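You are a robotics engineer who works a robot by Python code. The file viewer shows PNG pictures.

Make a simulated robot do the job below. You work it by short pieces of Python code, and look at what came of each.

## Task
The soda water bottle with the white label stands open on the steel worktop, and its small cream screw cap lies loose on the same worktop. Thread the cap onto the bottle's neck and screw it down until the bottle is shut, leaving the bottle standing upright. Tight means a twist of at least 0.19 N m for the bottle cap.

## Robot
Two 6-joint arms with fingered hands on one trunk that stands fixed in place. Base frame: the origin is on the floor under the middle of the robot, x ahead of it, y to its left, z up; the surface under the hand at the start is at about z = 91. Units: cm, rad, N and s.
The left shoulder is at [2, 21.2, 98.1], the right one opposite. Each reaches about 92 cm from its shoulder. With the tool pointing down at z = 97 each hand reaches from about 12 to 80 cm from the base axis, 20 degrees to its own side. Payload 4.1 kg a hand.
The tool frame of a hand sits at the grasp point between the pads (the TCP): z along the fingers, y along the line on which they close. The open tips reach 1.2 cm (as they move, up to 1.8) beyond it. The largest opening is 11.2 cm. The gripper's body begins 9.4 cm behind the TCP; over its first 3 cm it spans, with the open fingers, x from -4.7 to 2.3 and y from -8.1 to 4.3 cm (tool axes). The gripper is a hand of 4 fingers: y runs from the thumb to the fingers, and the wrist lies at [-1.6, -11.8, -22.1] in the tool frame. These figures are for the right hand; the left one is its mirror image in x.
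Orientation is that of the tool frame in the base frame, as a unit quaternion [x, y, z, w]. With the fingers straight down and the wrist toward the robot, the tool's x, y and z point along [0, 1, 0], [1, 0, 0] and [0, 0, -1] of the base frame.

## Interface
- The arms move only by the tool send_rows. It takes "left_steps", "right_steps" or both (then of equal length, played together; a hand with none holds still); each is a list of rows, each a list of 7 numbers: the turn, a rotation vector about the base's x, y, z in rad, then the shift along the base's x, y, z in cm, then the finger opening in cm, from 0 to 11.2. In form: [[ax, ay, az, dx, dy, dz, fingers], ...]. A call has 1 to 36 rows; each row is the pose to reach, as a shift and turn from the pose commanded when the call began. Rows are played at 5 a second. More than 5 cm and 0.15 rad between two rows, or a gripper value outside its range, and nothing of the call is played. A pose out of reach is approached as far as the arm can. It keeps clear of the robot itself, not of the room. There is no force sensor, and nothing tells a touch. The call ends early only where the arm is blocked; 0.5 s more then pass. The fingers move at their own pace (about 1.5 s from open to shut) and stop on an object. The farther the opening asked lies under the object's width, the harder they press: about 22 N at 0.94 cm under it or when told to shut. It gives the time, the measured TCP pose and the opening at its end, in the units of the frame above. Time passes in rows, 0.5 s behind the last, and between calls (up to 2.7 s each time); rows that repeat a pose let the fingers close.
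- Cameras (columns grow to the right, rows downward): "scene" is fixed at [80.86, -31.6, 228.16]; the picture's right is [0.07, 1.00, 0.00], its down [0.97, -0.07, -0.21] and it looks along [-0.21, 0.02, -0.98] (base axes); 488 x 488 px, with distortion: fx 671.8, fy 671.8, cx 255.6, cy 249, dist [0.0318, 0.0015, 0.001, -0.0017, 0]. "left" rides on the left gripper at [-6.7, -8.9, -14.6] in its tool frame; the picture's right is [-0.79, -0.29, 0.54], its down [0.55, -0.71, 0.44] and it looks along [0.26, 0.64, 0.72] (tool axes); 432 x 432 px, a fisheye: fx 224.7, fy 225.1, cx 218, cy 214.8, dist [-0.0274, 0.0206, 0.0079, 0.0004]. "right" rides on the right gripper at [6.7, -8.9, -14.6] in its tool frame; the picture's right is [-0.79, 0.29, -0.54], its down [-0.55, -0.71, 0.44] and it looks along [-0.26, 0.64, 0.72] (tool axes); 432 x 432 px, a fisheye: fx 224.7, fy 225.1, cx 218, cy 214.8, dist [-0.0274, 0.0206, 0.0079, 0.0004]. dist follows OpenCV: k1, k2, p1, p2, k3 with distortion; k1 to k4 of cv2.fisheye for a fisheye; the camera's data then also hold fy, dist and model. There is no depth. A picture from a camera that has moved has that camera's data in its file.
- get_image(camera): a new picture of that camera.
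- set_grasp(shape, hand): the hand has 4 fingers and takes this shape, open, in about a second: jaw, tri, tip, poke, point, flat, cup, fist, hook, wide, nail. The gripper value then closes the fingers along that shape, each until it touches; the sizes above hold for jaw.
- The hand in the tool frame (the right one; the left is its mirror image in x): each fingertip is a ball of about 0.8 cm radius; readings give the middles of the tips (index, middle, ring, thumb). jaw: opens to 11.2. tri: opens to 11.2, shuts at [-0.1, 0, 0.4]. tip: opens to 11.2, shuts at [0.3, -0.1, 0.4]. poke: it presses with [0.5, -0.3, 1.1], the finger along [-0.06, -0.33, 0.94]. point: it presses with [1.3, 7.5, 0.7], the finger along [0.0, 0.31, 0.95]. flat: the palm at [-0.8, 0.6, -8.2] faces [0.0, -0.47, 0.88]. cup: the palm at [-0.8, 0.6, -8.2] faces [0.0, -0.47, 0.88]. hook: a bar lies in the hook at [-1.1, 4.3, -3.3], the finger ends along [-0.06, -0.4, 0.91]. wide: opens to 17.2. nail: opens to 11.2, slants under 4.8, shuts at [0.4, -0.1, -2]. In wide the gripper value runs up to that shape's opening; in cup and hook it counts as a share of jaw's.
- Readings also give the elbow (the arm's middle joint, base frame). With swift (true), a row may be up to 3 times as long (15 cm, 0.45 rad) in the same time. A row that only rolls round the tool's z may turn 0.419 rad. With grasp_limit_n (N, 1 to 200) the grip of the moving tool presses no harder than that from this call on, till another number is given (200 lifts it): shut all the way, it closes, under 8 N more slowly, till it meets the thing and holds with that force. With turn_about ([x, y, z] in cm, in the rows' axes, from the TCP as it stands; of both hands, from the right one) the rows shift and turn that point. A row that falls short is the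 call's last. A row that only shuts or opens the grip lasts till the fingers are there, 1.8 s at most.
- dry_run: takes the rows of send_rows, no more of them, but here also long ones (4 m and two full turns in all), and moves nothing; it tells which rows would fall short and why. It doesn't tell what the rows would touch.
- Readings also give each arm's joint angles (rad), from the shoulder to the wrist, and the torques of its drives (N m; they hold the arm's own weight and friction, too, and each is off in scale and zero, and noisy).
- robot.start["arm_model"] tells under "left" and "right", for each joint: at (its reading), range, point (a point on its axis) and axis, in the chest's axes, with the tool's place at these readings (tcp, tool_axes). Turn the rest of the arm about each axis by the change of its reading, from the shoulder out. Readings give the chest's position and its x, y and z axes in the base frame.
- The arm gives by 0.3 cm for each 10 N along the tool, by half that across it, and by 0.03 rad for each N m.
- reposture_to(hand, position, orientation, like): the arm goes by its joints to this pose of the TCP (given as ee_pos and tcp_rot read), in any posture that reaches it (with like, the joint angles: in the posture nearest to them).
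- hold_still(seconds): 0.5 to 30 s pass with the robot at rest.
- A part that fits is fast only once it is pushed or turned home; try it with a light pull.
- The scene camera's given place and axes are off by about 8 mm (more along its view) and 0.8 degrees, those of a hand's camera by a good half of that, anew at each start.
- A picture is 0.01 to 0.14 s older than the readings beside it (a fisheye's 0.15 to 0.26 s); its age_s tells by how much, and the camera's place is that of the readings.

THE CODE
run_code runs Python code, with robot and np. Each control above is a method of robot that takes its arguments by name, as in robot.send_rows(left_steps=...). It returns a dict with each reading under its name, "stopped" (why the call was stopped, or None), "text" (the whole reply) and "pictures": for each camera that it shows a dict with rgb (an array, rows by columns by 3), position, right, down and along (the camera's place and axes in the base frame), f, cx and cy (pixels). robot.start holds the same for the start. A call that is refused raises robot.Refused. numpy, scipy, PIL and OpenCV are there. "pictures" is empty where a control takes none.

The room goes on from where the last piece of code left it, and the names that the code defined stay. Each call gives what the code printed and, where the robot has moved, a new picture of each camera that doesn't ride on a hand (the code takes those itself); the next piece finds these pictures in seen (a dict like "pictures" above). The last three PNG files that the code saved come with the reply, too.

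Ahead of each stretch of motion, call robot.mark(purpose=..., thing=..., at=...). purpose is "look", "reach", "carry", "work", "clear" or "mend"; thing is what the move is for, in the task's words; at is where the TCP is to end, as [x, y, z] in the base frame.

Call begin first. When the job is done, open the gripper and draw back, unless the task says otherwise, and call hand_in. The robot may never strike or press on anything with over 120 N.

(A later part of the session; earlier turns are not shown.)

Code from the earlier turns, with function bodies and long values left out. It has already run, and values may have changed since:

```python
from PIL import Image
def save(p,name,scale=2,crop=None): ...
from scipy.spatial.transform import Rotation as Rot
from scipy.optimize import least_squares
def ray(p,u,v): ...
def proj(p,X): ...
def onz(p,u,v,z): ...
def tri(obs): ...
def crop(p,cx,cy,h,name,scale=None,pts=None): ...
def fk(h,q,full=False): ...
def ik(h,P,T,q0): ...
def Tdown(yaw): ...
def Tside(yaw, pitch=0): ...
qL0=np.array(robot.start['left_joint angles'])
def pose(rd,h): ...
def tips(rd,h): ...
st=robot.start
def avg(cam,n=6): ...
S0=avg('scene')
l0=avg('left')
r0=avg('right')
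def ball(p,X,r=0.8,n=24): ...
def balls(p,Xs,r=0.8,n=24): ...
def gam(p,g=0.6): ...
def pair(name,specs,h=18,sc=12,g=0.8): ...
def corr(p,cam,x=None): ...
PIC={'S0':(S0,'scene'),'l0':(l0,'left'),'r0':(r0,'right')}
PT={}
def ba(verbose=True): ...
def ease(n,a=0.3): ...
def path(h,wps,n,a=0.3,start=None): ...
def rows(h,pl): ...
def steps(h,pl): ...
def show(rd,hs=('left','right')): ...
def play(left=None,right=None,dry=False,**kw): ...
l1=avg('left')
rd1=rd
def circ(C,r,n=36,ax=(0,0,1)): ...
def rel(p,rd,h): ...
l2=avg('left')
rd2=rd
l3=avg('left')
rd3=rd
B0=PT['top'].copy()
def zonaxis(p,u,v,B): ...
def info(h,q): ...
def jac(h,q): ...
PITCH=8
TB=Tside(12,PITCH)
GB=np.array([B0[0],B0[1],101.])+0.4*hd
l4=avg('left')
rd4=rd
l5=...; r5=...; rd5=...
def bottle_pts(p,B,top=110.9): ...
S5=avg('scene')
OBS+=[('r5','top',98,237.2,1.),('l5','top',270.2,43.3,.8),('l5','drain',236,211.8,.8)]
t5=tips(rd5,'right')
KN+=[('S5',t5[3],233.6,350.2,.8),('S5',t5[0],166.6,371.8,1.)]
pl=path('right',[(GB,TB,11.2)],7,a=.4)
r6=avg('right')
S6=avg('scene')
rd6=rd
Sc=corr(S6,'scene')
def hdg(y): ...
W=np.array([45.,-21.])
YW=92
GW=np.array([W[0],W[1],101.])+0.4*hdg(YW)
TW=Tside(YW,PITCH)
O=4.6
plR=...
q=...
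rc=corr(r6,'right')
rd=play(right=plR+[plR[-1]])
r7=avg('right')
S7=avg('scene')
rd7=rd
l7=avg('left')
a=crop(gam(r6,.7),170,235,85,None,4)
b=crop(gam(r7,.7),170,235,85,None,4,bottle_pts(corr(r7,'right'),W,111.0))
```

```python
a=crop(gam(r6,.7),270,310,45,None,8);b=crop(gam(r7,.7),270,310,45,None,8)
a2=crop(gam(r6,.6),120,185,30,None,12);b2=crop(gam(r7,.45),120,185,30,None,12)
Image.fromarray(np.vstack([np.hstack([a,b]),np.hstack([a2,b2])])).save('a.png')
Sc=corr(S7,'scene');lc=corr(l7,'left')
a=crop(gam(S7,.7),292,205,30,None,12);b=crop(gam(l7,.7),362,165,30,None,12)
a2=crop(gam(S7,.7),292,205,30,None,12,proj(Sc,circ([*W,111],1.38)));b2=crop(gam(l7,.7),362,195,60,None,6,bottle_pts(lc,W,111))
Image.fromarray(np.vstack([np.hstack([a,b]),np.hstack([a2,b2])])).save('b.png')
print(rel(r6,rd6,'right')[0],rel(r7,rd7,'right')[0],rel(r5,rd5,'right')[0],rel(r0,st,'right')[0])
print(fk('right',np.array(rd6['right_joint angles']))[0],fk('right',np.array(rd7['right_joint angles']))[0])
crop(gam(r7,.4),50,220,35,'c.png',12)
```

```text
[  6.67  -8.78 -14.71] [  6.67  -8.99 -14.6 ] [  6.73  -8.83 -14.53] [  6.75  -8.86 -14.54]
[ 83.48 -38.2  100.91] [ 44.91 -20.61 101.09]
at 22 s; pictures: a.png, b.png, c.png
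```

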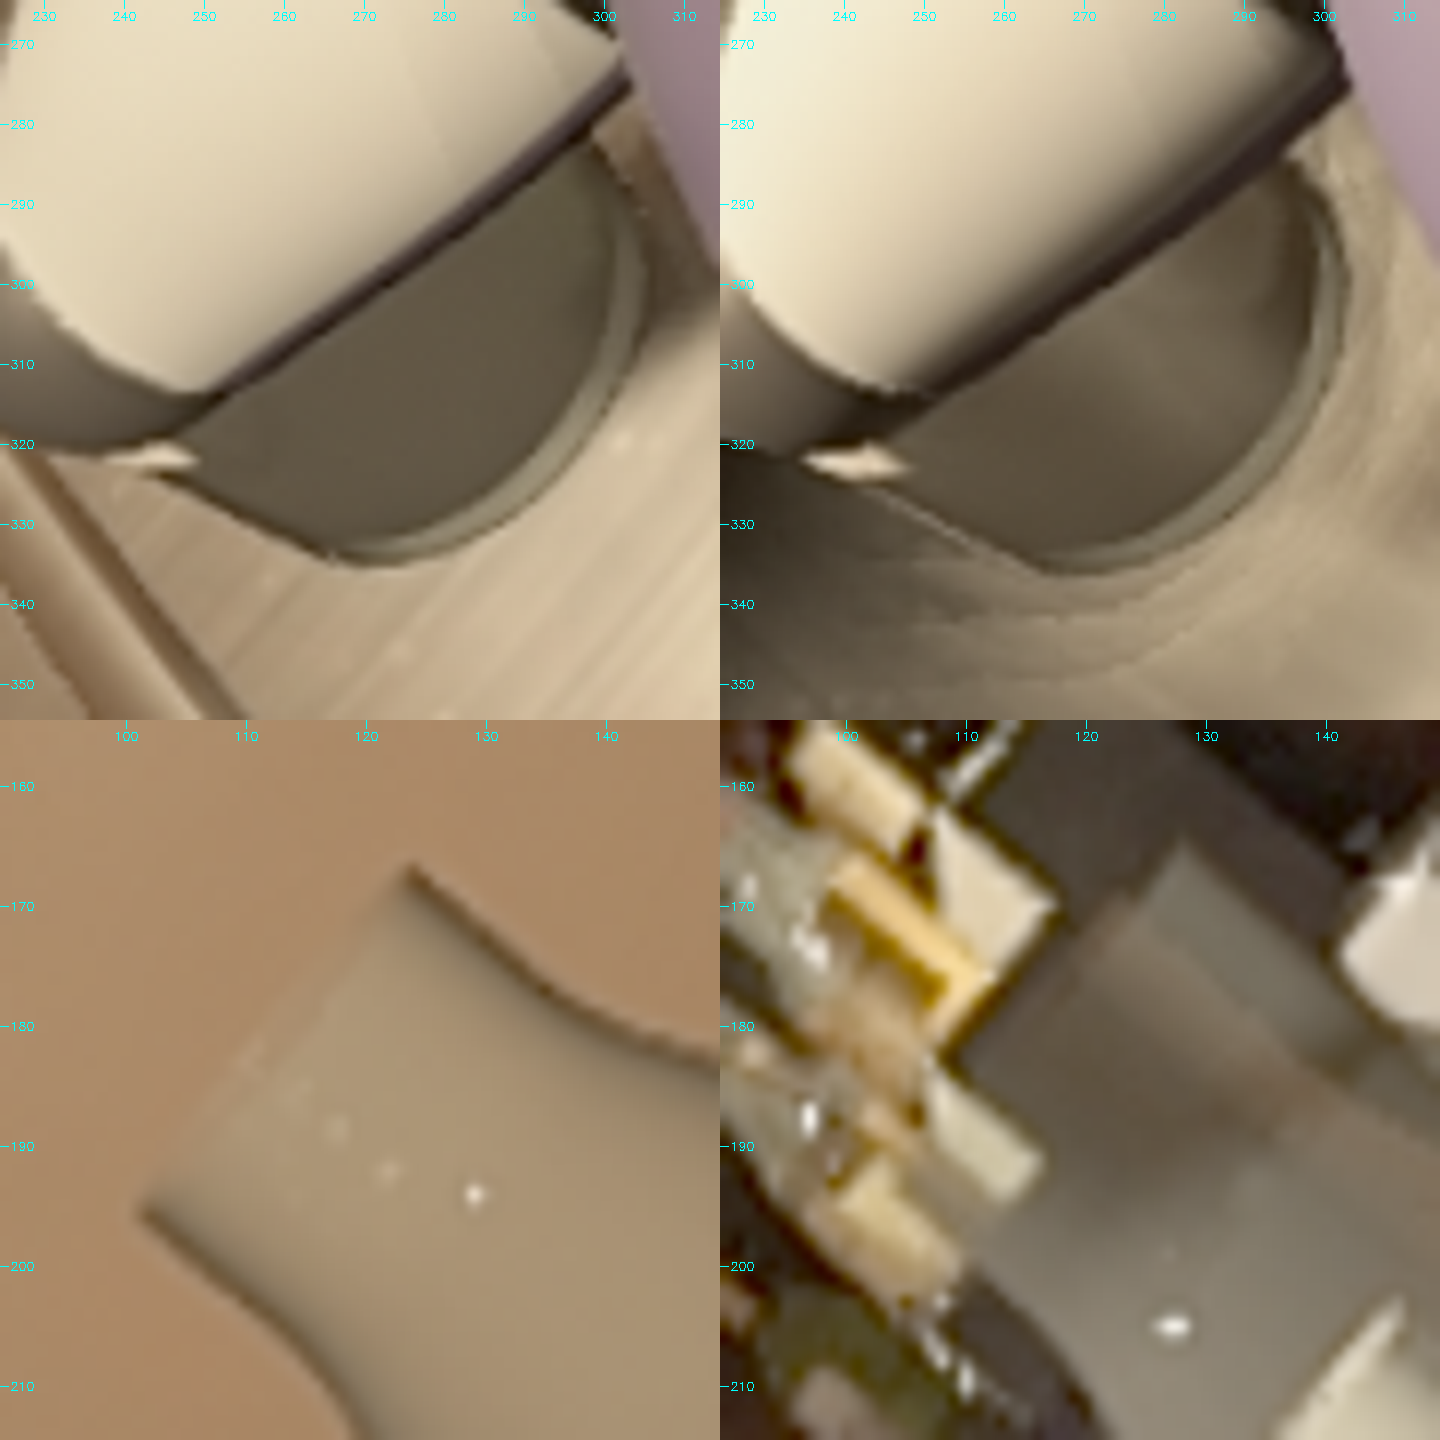

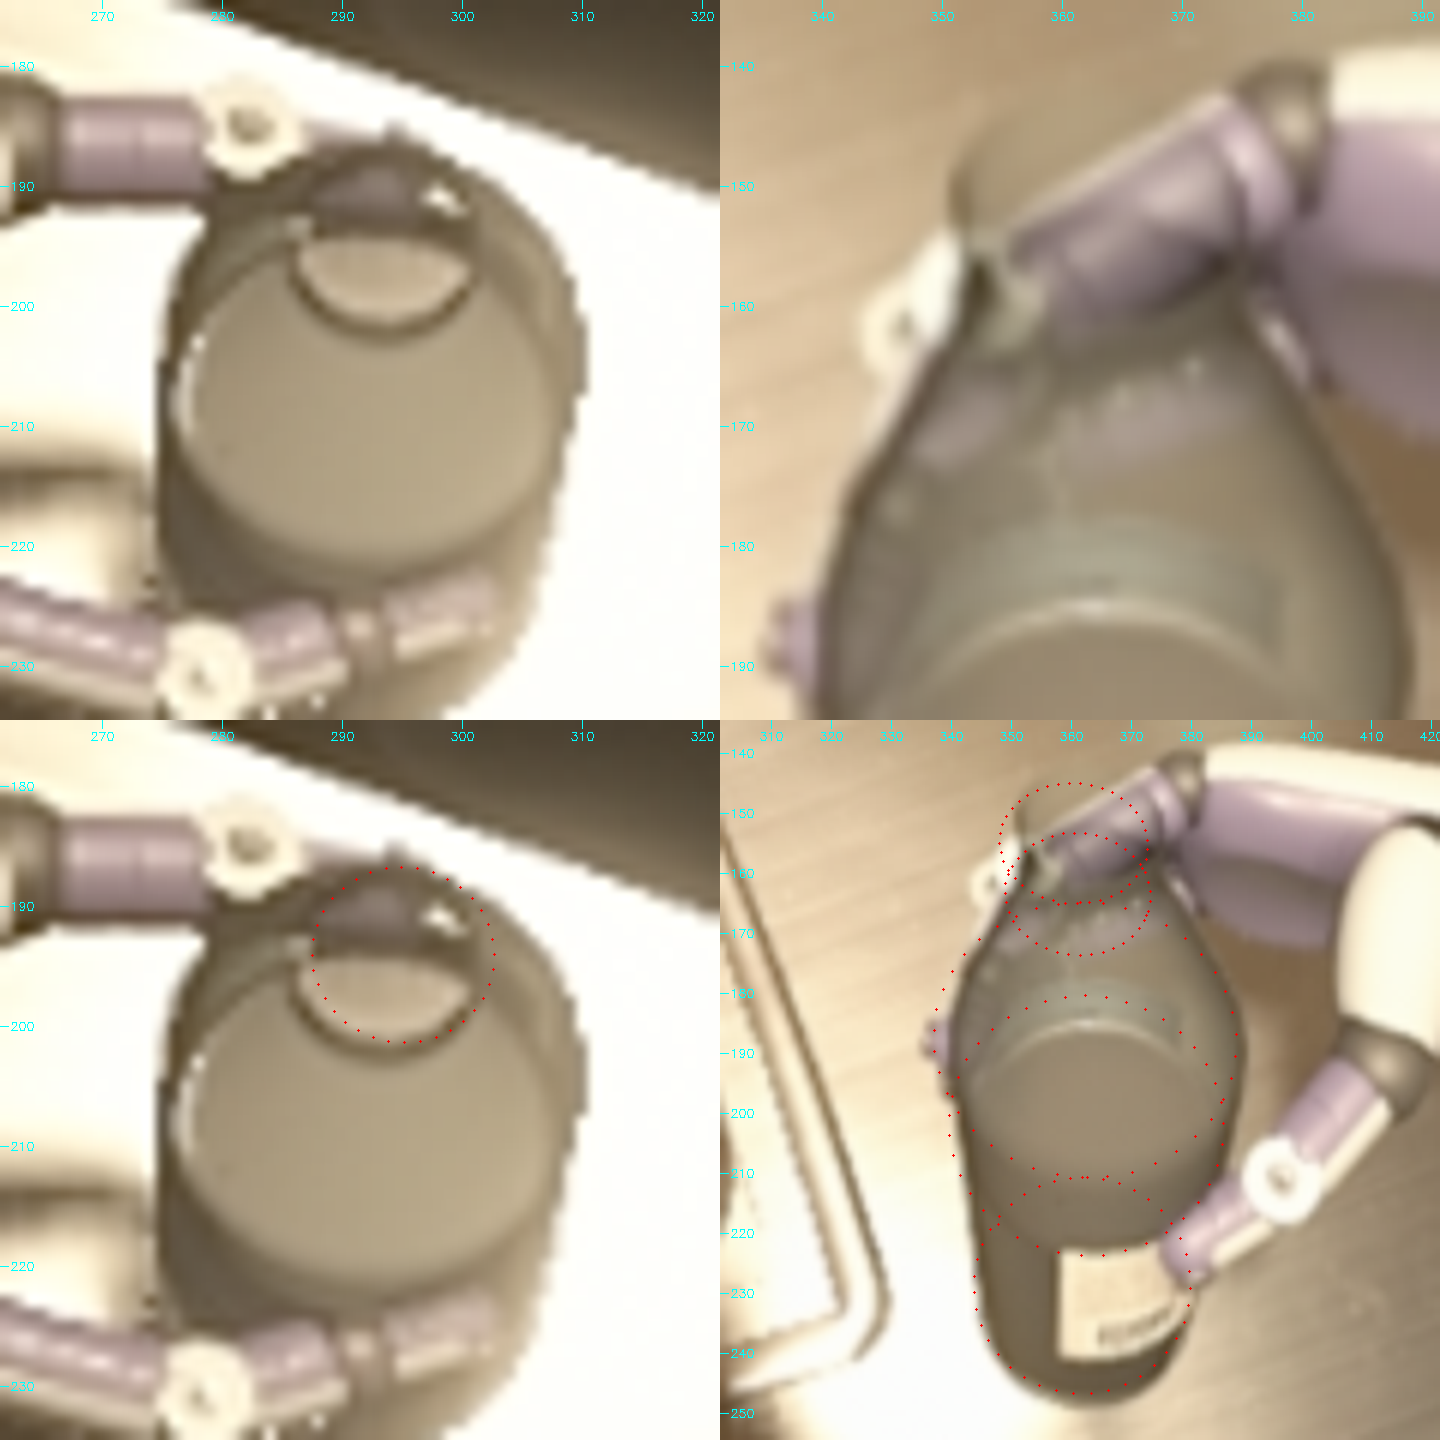

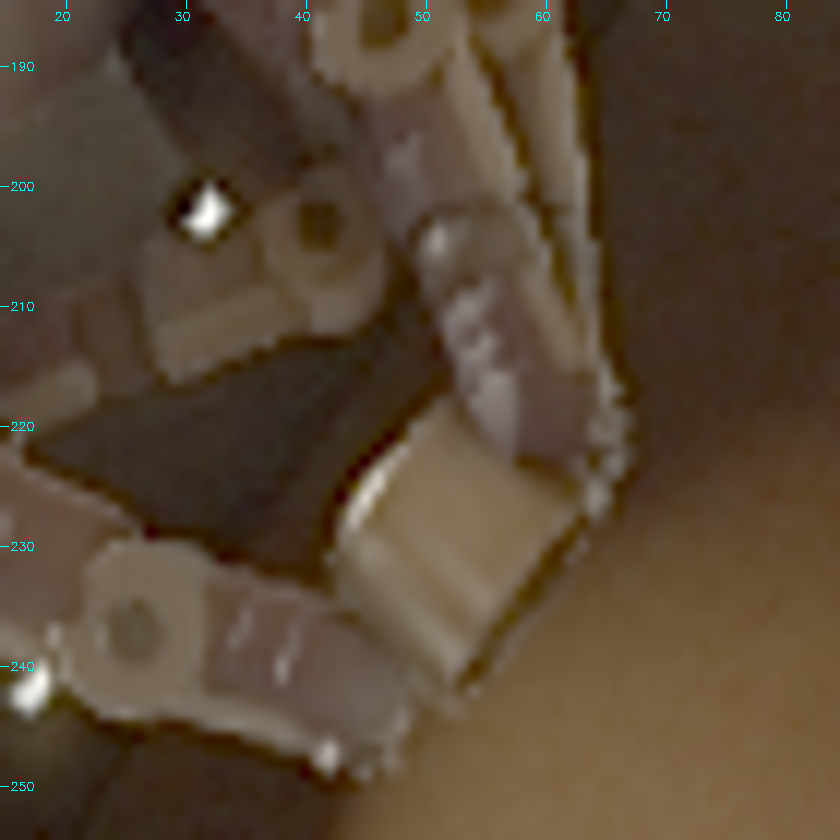

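```python
r7=avg('right',16)
crop(gam(r7,.5),165,235,70,'a.png',10)
crop(gam(r6,.7),165,235,70,'b.png',10)
crop(gam(l7,.8),362,196,56,'c.png',12)
```

```text
at 22 s; pictures: a.png, b.png, c.png
```

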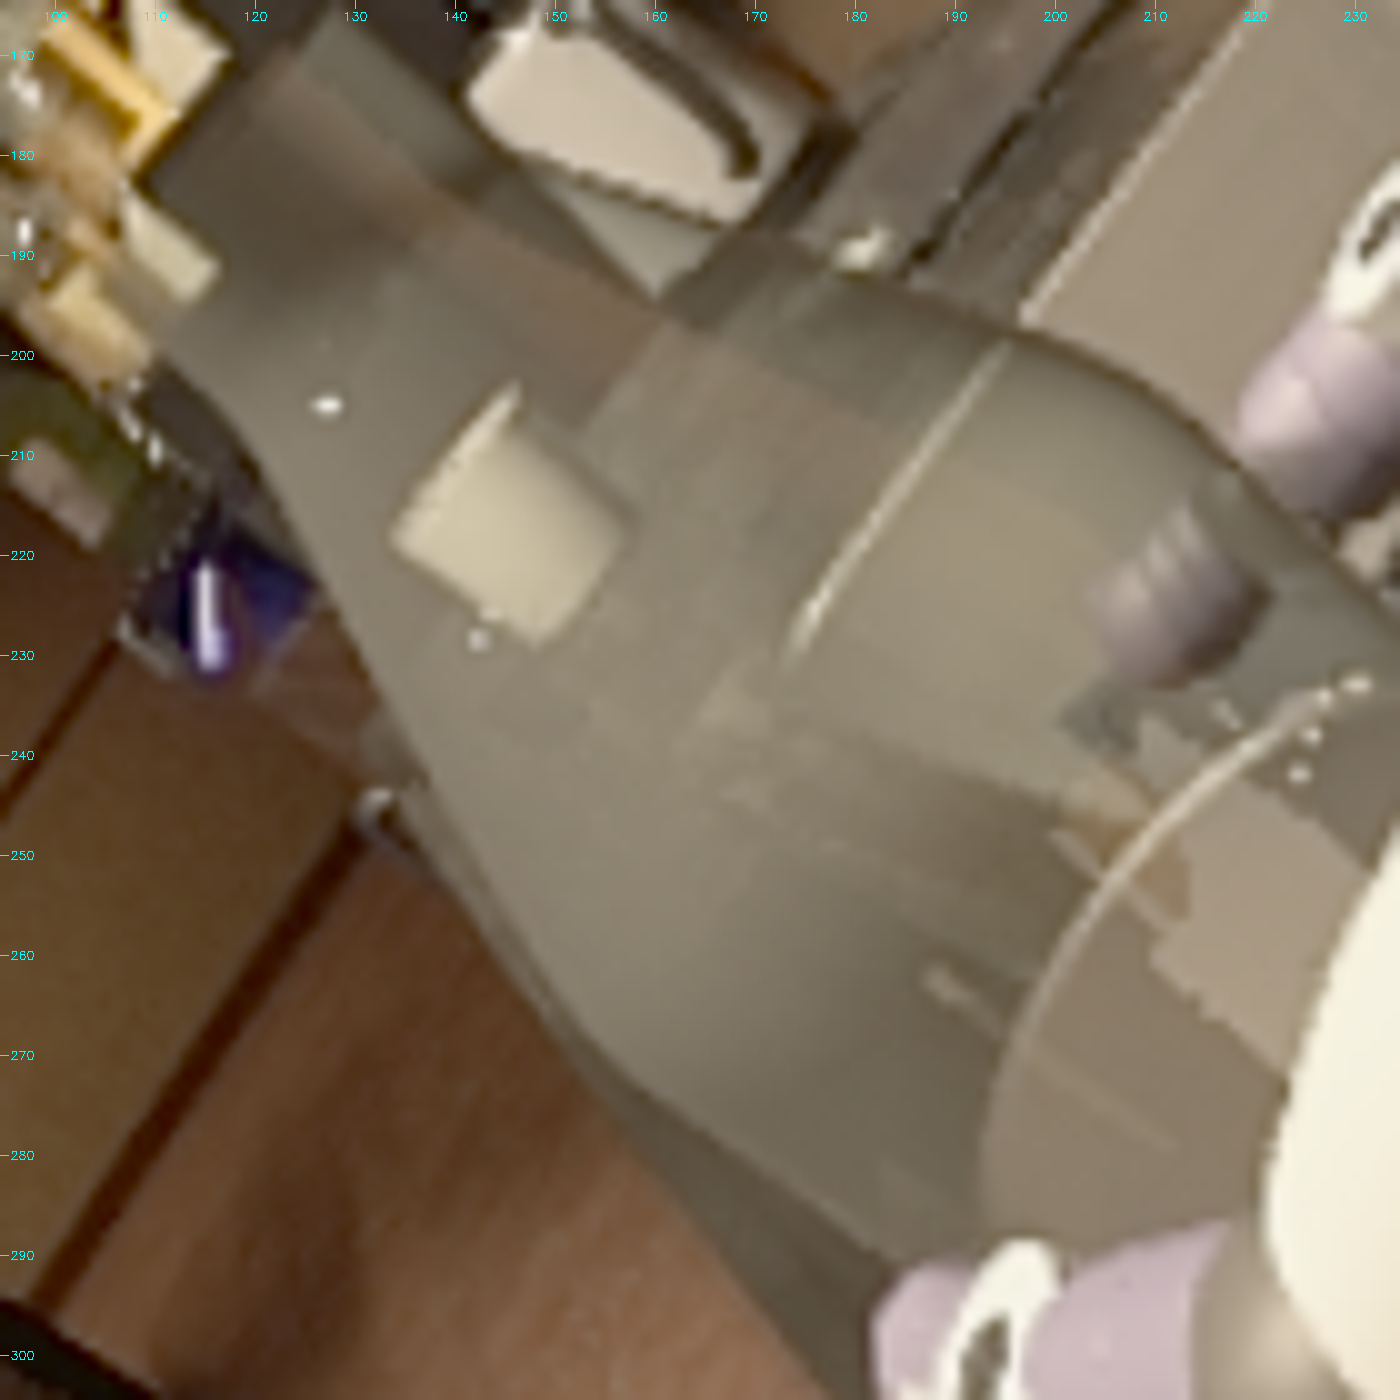

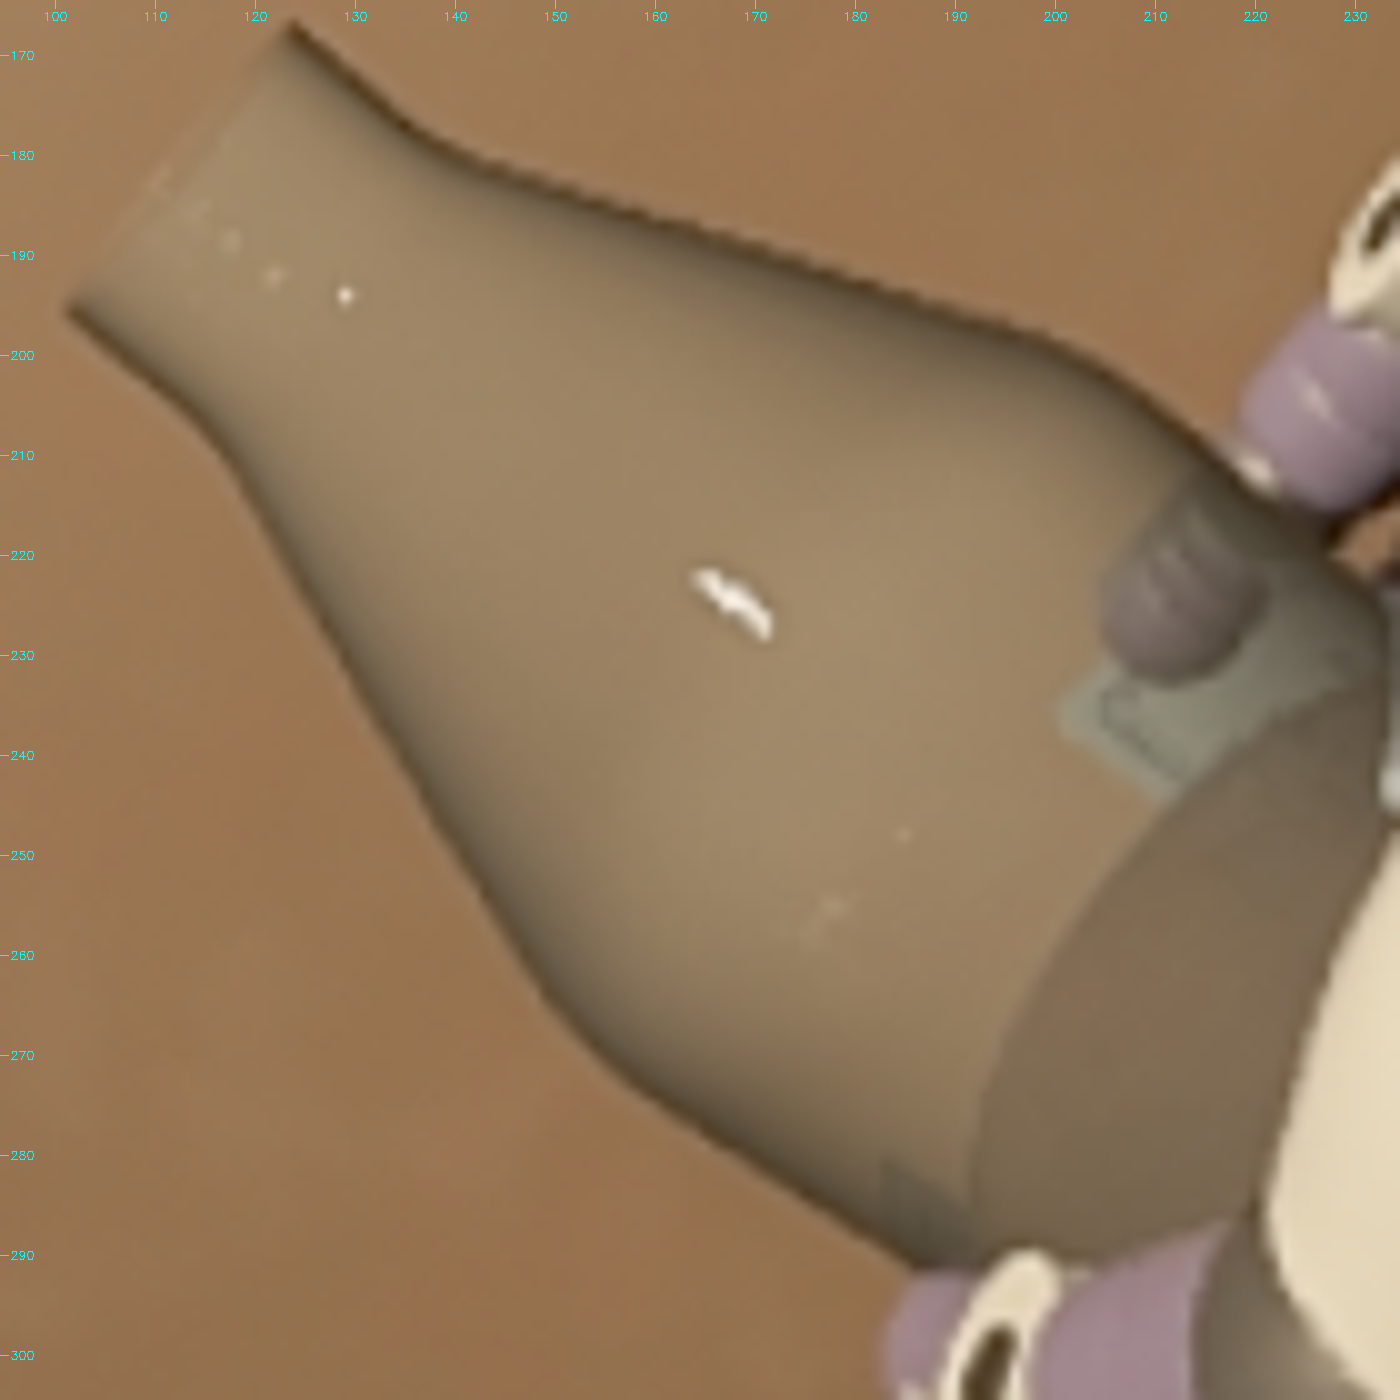

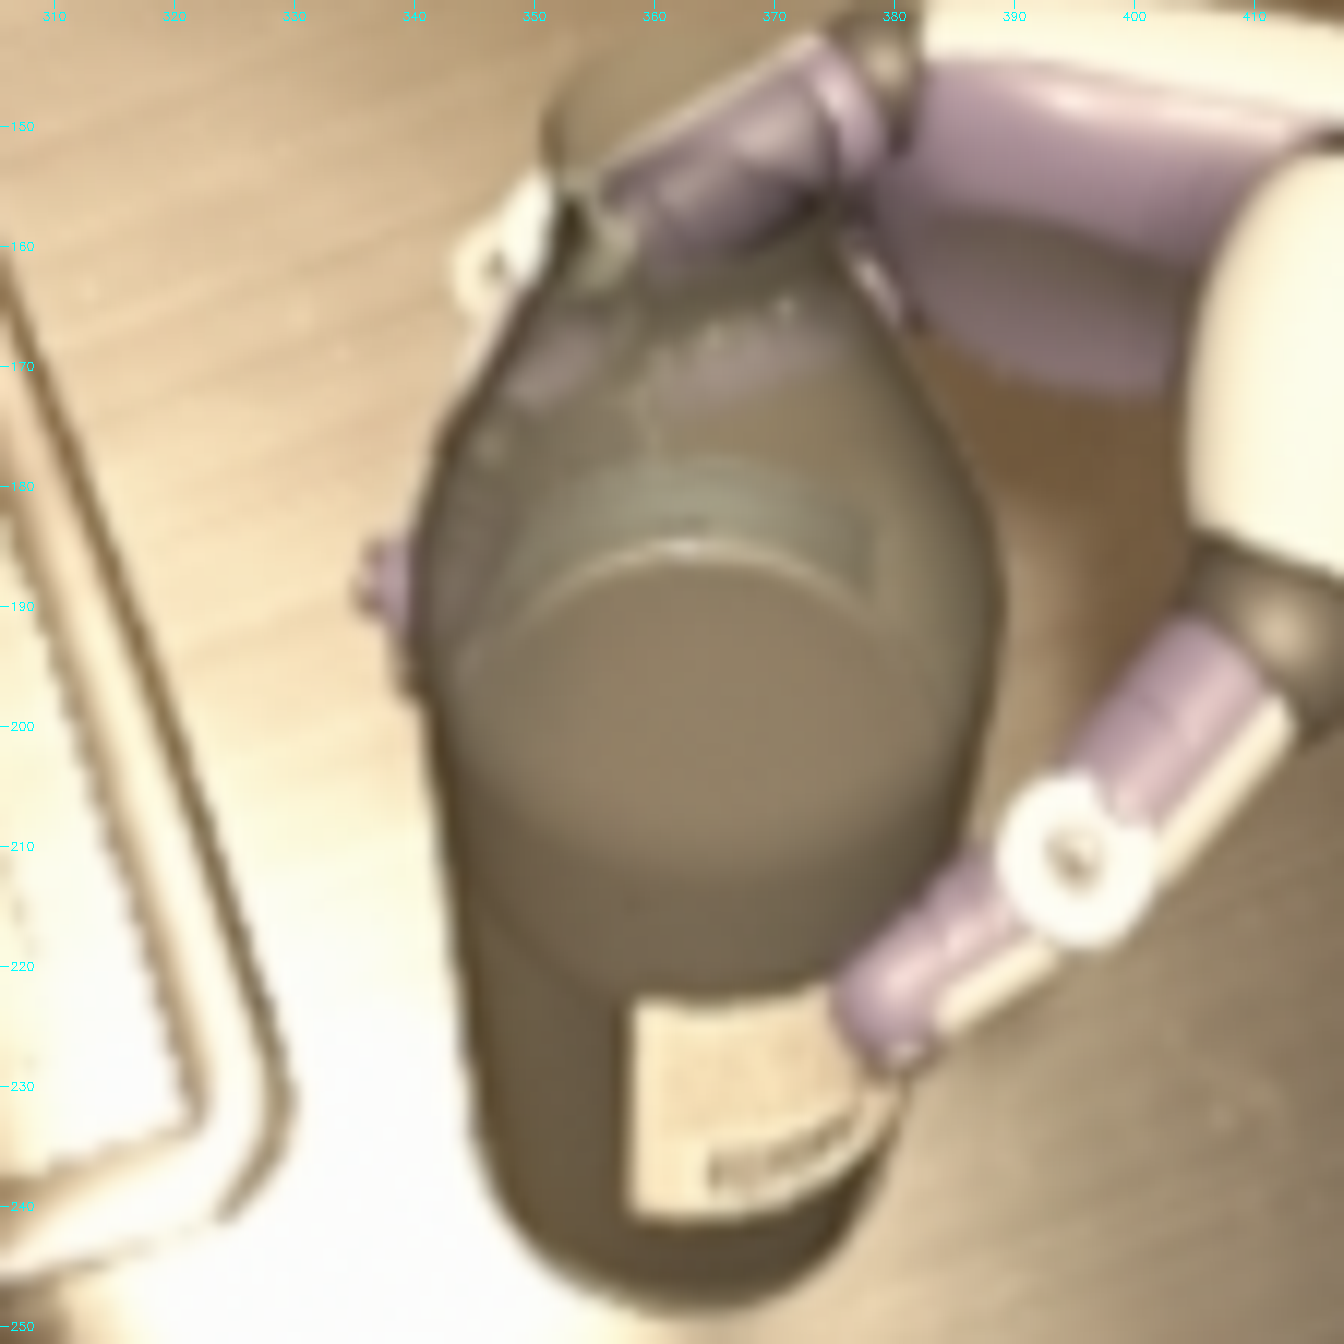

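```python
ba()
E6=[(123.7,166.2),(130,171.3),(135,175.6),(142,179.5),(160,185.2),(180,191.3),(198,197.3),(205,200.6),(213,206.8),(231,222.3),(101,196),(108,201.8),(114,207.3),(119,215),(130,234),(140,250.7),(149,264.6),(157,273),(170,282),(184,290.7),(250,327.3),(262,333.3),(272,335.6),(285,332.3),(297,322),(304,309),(305.5,298),(302.5,288)]
E7=[(128,164.6),(134,170),(140,175.5),(150,181.5),(165,186.3),(180,191.2),(200,197.7),(208,202),(216,208.8),(230,222.3),(110,199.5),(116,205),(120,210.6),(128,224.5),(137,241),(146,257),(152,267),(158,273.3),(170,281.8),(183,290.2),(250,328.8),(260,334.3),(269,336.7),(282,333.8),(294,324),(301.5,311),(303.3,299),(300.5,289)]
EL7=[(350.6,150.5),(351.6,157),(349,163.5),(345,170.5),(341.3,179),(339.6,190),(341.2,204),(343,218),(344.6,232),(347.5,241),(354,247),(363,249.2),(372,246.7),(378.3,240),(386.8,206),(389.4,190),(387.6,180.5),(382,169),(376,159.5)]
ES7=[(274.6,210),(274.6,218),(275.5,200),(310.5,204),(309,196),(308.5,216),(306.5,226),(303.5,231),(305,190.8)]
NS7=[(286.1,197),(288.5,200.5),(293.5,202.5),(298.5,200.5),(301.2,197)]
def prof(h,pr):
    R,h1,h2,rn,H,rt=pr
    sp=lambda x,w=.35: w*np.logaddexp(0,x/w)
    k=(R-rn)/(h2-h1)
    return R-k*sp(h-h1)+k*sp(h-h2,.2)+(rt-rn)*np.clip((h-h2)/(H-h2),0,1)
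def sil(p,E,base,ax,pr):
    out=[]
    for u,v in E:
        o,d=ray(p,u,v); t0=(base+ax*10-o)@d; t=t0+np.linspace(-14,14,1401); X=o+t[:,None]*d-base
        h=X@ax; rr=np.linalg.norm(X-h[:,None]*ax,axis=1)
        a=rr-prof(np.clip(h,0,pr[4]),pr); b=np.maximum(-h,h-pr[4])
        s=np.where((a>0)&(b>0),np.hypot(a,b),np.maximum(a,b)); i=s.argmin()
        out.append(s[i]/t[i]*p['f'])
    return np.array(out)
def rimres(p,E,C,ax,r):
    c=proj(p,circ(C,r,360,ax)); return np.array([np.min(np.linalg.norm(c-e,axis=1))*np.sign(np.linalg.norm(np.array(e)-c.mean(0))-np.linalg.norm(c[np.argmin(np.linalg.norm(c-e,axis=1))]-c.mean(0))) for e in E])
UP=np.array([0,0,1.])
rc6=corr(r6,'right');Sc0=corr(S0,'scene')
ES0=[(196.3,416.5),(217,396.6),(235.7,414.5),(215.5,436.7),(202,402.7),(230.5,401.5),(230,429.5),(201.5,430.5)]
def f(x):
    base=np.array([x[0],x[1],x[8]]); pr=x[2:8]
    top=base+UP*pr[4]
    return np.r_[sil(rc6,E6,base,UP,pr),rimres(rc6,[(110,181),(118,171.3)],top,UP,pr[5]),2*sil(Sc0,ES0,base,UP,pr)*.3,(x[:2]-PT['top'][:2])/.15,(x[8]-91)/.3]
s=least_squares(f,[83.1,-38.3,3.4,13.8,18.5,1.42,20,1.36,91],diff_step=1e-3,x_scale=.1); print(s.x,s.fun); PR=s.x[2:8].copy(); base6=np.array([s.x[0],s.x[1],s.x[8]])
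rc7=corr(r7,'right');lc7=corr(l7,'left');Sc7=corr(S7,'scene')
def axof(x): a=np.array([x[3],x[4],1.]); return a/np.linalg.norm(a)
def f(x):
    ax=axof(x); b=x[:3]
    return np.r_[sil(rc7,E7,b+x[5:8],ax,PR),rimres(rc7,[(122,171),(106.5,188)],b+x[5:8]+ax*PR[4],ax,PR[5]),sil(lc7,EL7,b+x[8:11],ax,PR),sil(Sc7,ES7,b+x[11:14],ax,PR)*1.5,rimres(Sc7,NS7,b+x[11:14]+ax*PR[4],ax,PR[5])*1.5,x[5:14]/.25]
x0=np.r_[45,-21,91,0,0,np.zeros(9)]
def lsq(f,x0,eps=2e-3):
    J=lambda x:np.array([(f(x+eps*e)-f(x-eps*e))/(2*eps) for e in np.eye(len(x))]).T
    return least_squares(f,np.array(x0,float),jac=J,max_nfev=25)
s=lsq(f,x0); print(s.x[:3],np.degrees(s.x[3:5]),s.x[5:],'\n',s.fun); print('sd',np.sqrt(np.diag(np.linalg.inv(s.jac.T@s.jac)))[:5]*[1,1,1,57,57]); print('top',s.x[:3]+axof(s.x)*PR[4])
X7=s.x.copy()
```

```text
scene [ 0.07 -0.54  0.38] [0.24 0.33 0.24] sd [0.38 0.44 0.24] [0.21 0.18 0.11]
left [-0.23 -0.05  0.86] [-0.12  0.24 -0.08] sd [0.07 0.08 0.14] [0.17 0.15 0.15]
right [ 0.6  -0.13 -0.58] [-0.13  0.25 -0.04] sd [0.1  0.1  0.21] [0.17 0.18 0.19]
cap [ 48.48 -26.17  92.74] [0.1  0.07 0.17]
drain [82.19 -1.98 73.02] [0.21 0.16 0.39]
rim [ 49.78 -15.03  90.99] [0.2  0.15 0.39]
spg [ 78.16 -47.79  93.52] [0.14 0.11 0.17]
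top [ 83.14 -38.27 110.97] [0.11 0.08 0.12]
tow [ 52.49 -60.01  91.13] [0.12 0.16 0.19]
rms 0.7126573846615462
  big l0 [ 44.32  -2.91 119.85] [1.67 0.02]
  big l1 [ 52.09 -27.85  99.73] [-5.   -1.78]
[ 83.12 -38.41   3.38  13.53  18.33   1.35  20.01   1.35  91.18] [ 0.04  0.26  0.08  0.11  0.11  0.12  0.13  0.23 -0.14 -0.1  -0.12 -0.16
 -0.19  0.07 -0.21 -0.31 -0.03  0.29  0.28  0.17 -0.13 -0.08 -0.11  0.2
  0.05 -0.07 -0.3  -0.86 -0.28  0.28 -0.21  0.44  0.14  0.16  0.07  0.38
  0.41 -0.21 -0.14 -0.94  0.61]
[ 44.71 -20.56  91.45] [ 0.88 -1.85] [ 0.01  0.11 -0.22 -0.21 -0.05  0.22  0.2  -0.05  0.  ] 
 [ 0.17  0.26  0.06 -0.61 -0.22  0.03  0.77  0.48 -0.09 -0.45  0.14  0.08
  0.38 -0.17 -0.33 -0.19  0.61  0.83  0.53  0.24 -1.   -0.84 -0.49 -0.1
 -0.15 -0.02  0.07  0.32  0.61  0.15  0.24 -0.    0.38  0.4  -0.    0.12
  0.21  0.1  -0.13  0.02  0.2   0.37  0.51  0.28  0.12  0.38  0.14  0.4
  0.24  0.66  0.56  0.64  0.31  1.46 -0.02  0.25  0.03  1.71  0.99  0.98
  1.06  0.29  0.4   0.05  0.42 -0.9  -0.85 -0.2   0.88  0.81 -0.22  0.02]
sd [0.15 0.15 0.2  0.15 0.23]
top [ 45.02 -21.21 111.44]
at 22 s; pictures: none, as the robot has not moved
```

```python
def cylsil(p,E,C,ax,r,h): # C = bottom centre, ax up
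    out=[]
    for u,v in E:
        o,d=ray(p,u,v); t0=(C-o)@d; t=t0+np.linspace(-4,4,1601); X=o+t[:,None]*d-C
        hh=X@ax; rr=np.linalg.norm(X-hh[:,None]*ax,axis=1); a=rr-r; b=np.maximum(-hh,hh-h)
        s=np.where((a>0)&(b>0),np.hypot(a,b),np.maximum(a,b)); i=s.argmin(); out.append(s[i]/t[i]*p['f'])
    return np.array(out)
def toolcam(h):  # calibrated camera in the tool frame
    sg=-1 if h=='left' else 1
    p=dict(l7 if h=='left' else r7)
    R=[rel(a,b,h) for a,b in ([(l0,st),(l1,rd1),(l2,rd2),(l3,rd3),(l4,rd4),(l5,rd5),(l7,rd7)] if h=='left' else [(r0,st),(r5,rd5),(r6,rd6),(r7,rd7)])]
    B=Rot.from_matrix([x[1].T for x in R]).mean().as_matrix()
    p['position']=np.array([6.7*sg,-8.9,-14.6]); p['right'],p['down'],p['along']=B.T
    return corr(p,h)
TL=toolcam('left')
a=crop(gam(l7,.6),222,263,26,None,14);b=crop(gam(r7,.4),54,230,26,None,14)
CT=[(205,249.5),(211,245.8),(218,244.6),(225,246.3),(229.5,251),(231.3,258),(231.2,266),(229,274),(225,279),(200.5,255.5)]
CB=[(238,254),(242.5,260),(244.3,266),(243.8,273),(242,278),(232,249.8)]
def f(x):
    ax=np.array([x[3],x[4],-1.]);ax/=np.linalg.norm(ax); C=x[:3]
    return np.r_[rimres(TL,CT,C+ax*x[6],ax,x[5]),cylsil(TL,CB,C,ax,x[5],x[6]),x[3:5]/.01,(x[2]-1.35)/.05,(x[6]-1.75)/.1]
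s=lsq(f,[.3,0,1.35,0,0,1.55,1.75]);print(s.x,s.fun); CAPT=s.x.copy()
PL,TLr=pose(rd7,'left'); Cw=PL+TLr@s.x[:3]
pts=np.vstack([proj(rc7,circ(Cw,s.x[5])),proj(rc7,circ(Cw+UP*s.x[6],s.x[5]))])
c=crop(gam(l7,.6),222,263,26,None,14,np.vstack([proj(TL,circ(s.x[:3],s.x[5])),proj(TL,circ(s.x[:3]-UP*s.x[6],s.x[5]))]));d=crop(gam(r7,.4),54,230,26,None,14,pts)
Image.fromarray(np.vstack([np.hstack([a,b]),np.hstack([c,d])])).save('a.png')
q=np.array(rd7['left_joint angles'])
for z in (114,111):
  for yaw in (30,25,20,-85,-90,-95,-100):
    q,e=ik('left',np.array([44.86,-20.87,z]),Tdown(yaw),qL0); print(z,yaw,round(e,2),q)
```

```text
[ 0.28 -0.08  1.35  0.    0.    1.64  1.86] [ 0.19 -0.12 -0.36 -0.1  -0.27 -0.97 -0.79  0.16 -0.09 -0.21  0.36  0.17
  0.44  0.5   0.51  0.68  0.47  0.11 -0.07  1.07]
114 30 0.79 [-1.13  1.18  0.    0.38 -0.84  1.84  1.41]
114 25 0.25 [-1.13  1.17  0.    0.38 -0.83  1.81  1.33]
114 20 0.0 [-1.12  1.06  0.    0.6  -0.8   1.69  1.35]
114 -85 0.0 [-0.86  0.94  0.    0.5   0.15  1.45 -0.63]
114 -90 0.03 [-0.85  1.08  0.    0.18  0.19  1.65 -0.68]
114 -95 0.55 [-0.84  1.08  0.    0.18  0.23  1.68 -0.76]
114 -100 1.1 [-0.83  1.08  0.    0.17  0.27  1.7  -0.83]
111 30 0.0 [-1.12  1.12  0.    0.6  -0.81  1.75  1.52]
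111 25 0.0 [-1.12  1.03  0.    0.77 -0.8   1.64  1.52]
111 20 0.0 [-1.12  0.98  0.    0.88 -0.79  1.54  1.48]
111 -85 0.0 [-0.85  0.87  0.    0.74  0.16  1.27 -0.67]
111 -90 0.0 [-0.84  0.92  0.    0.64  0.2   1.37 -0.75]
111 -95 0.0 [-0.83  0.98  0.    0.49  0.24  1.49 -0.82]
111 -100 0.03 [-0.82  1.12  0.    0.17  0.28  1.7  -0.85]
at 22 s; pictures: a.png
```

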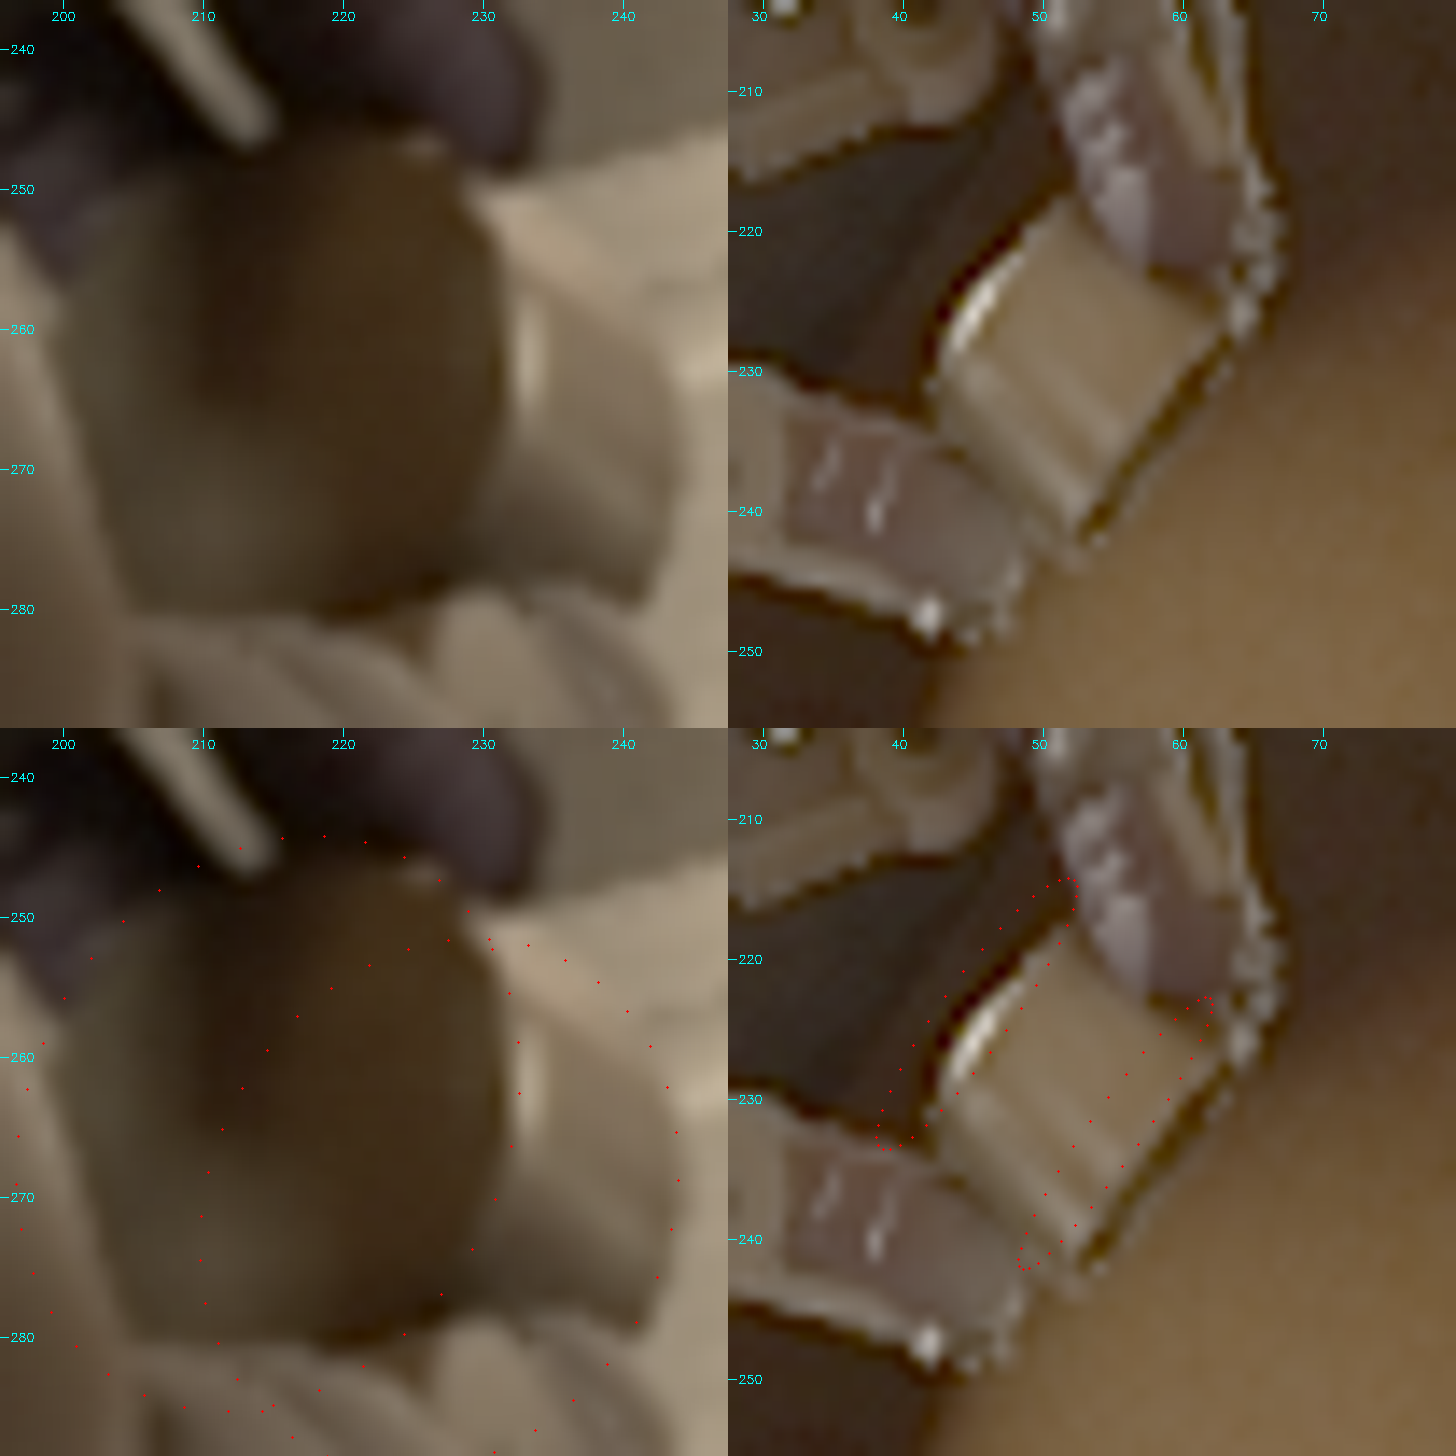

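```python
ax=axof(X7); w=np.cross(ax,UP)
TW2=Rot.from_rotvec(w).as_matrix()@TW; GW2=GW+[0,0,-0.28]
NECK=X7[:3]+ax*(101-X7[2]); NECK[2]=111.1; print(NECK)
CO=np.array([0.28,-0.08,0])
def capPose(xy,z,yaw,co=None):
    T=Tdown(yaw); return np.array([xy[0],xy[1],z])-T@(CO if co is None else co),T
Y0=17
P,T=capPose(NECK,114.0,Y0)
n=10
plL=path('left',[(np.array([44.3,-15.5,115.3]),Tdown(8),1.0),(P,T,1.0)],n,a=.4)
plR=path('right',[(GW2,TW2,O)],5,a=.4); plR+= [plR[-1]]*(n-5)
print(steps('left',plL))
robot.mark(purpose='carry',thing='screw cap',at=[float(P[0]),float(P[1]),111.3])
rd=play(left=plL+[plL[-1]],right=plR+[plR[-1]])
r8=avg('right',16);l8=avg('left',16);S8=avg('scene');rd8=rd
save(gam(r8,.7),'r.png',2);save(gam(l8,.7),'l.png',2)
a=crop(gam(r8,.45),105,170,45,None,10);b=crop(gam(l8,.6),235,270,45,None,10)
Image.fromarray(np.hstack([a,b])).save('a.png')
```

```text
[ 44.86 -20.87 111.1 ]
(np.float64(2.891864965633577), 0.0734807276790196)
t 24.7
left P [ 44.98 -21.06 114.13] err [-0.03  0.06  0.13] rot err [-0.07 -0.09 -0.33] open 2.39 
   q [-1.121, 1.026, 0.0, 0.67, -0.789, 1.625, 1.328] tq [-3.18, -18.96, -0.26, -7.11, -1.12, -0.28, 0.01] 
   tips [[-0.78, 1.69, 0.4], [1.13, 2.02, 0.35], [2.77, -2.43, -6.3], [0.04, -2.15, 0.28]]
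right P [ 44.91 -20.52 101.02] err [-0.08  0.08  0.3 ] rot err [ 0.17 -0.1   0.08] open 5.5 
   q [0.545, 0.36, 0.0, 2.354, -1.63, -1.148, 1.705] tq [-2.36, -11.55, 0.2, -3.56, 0.38, -0.61, -0.11] 
   tips [[0.93, 3.67, 0.46], [-1.15, 3.68, 0.28], [-3.23, 3.58, 0.03], [0.12, -3.67, 0.39]]
at 25 s; pictures: scene, r.png, l.png, a.png
```

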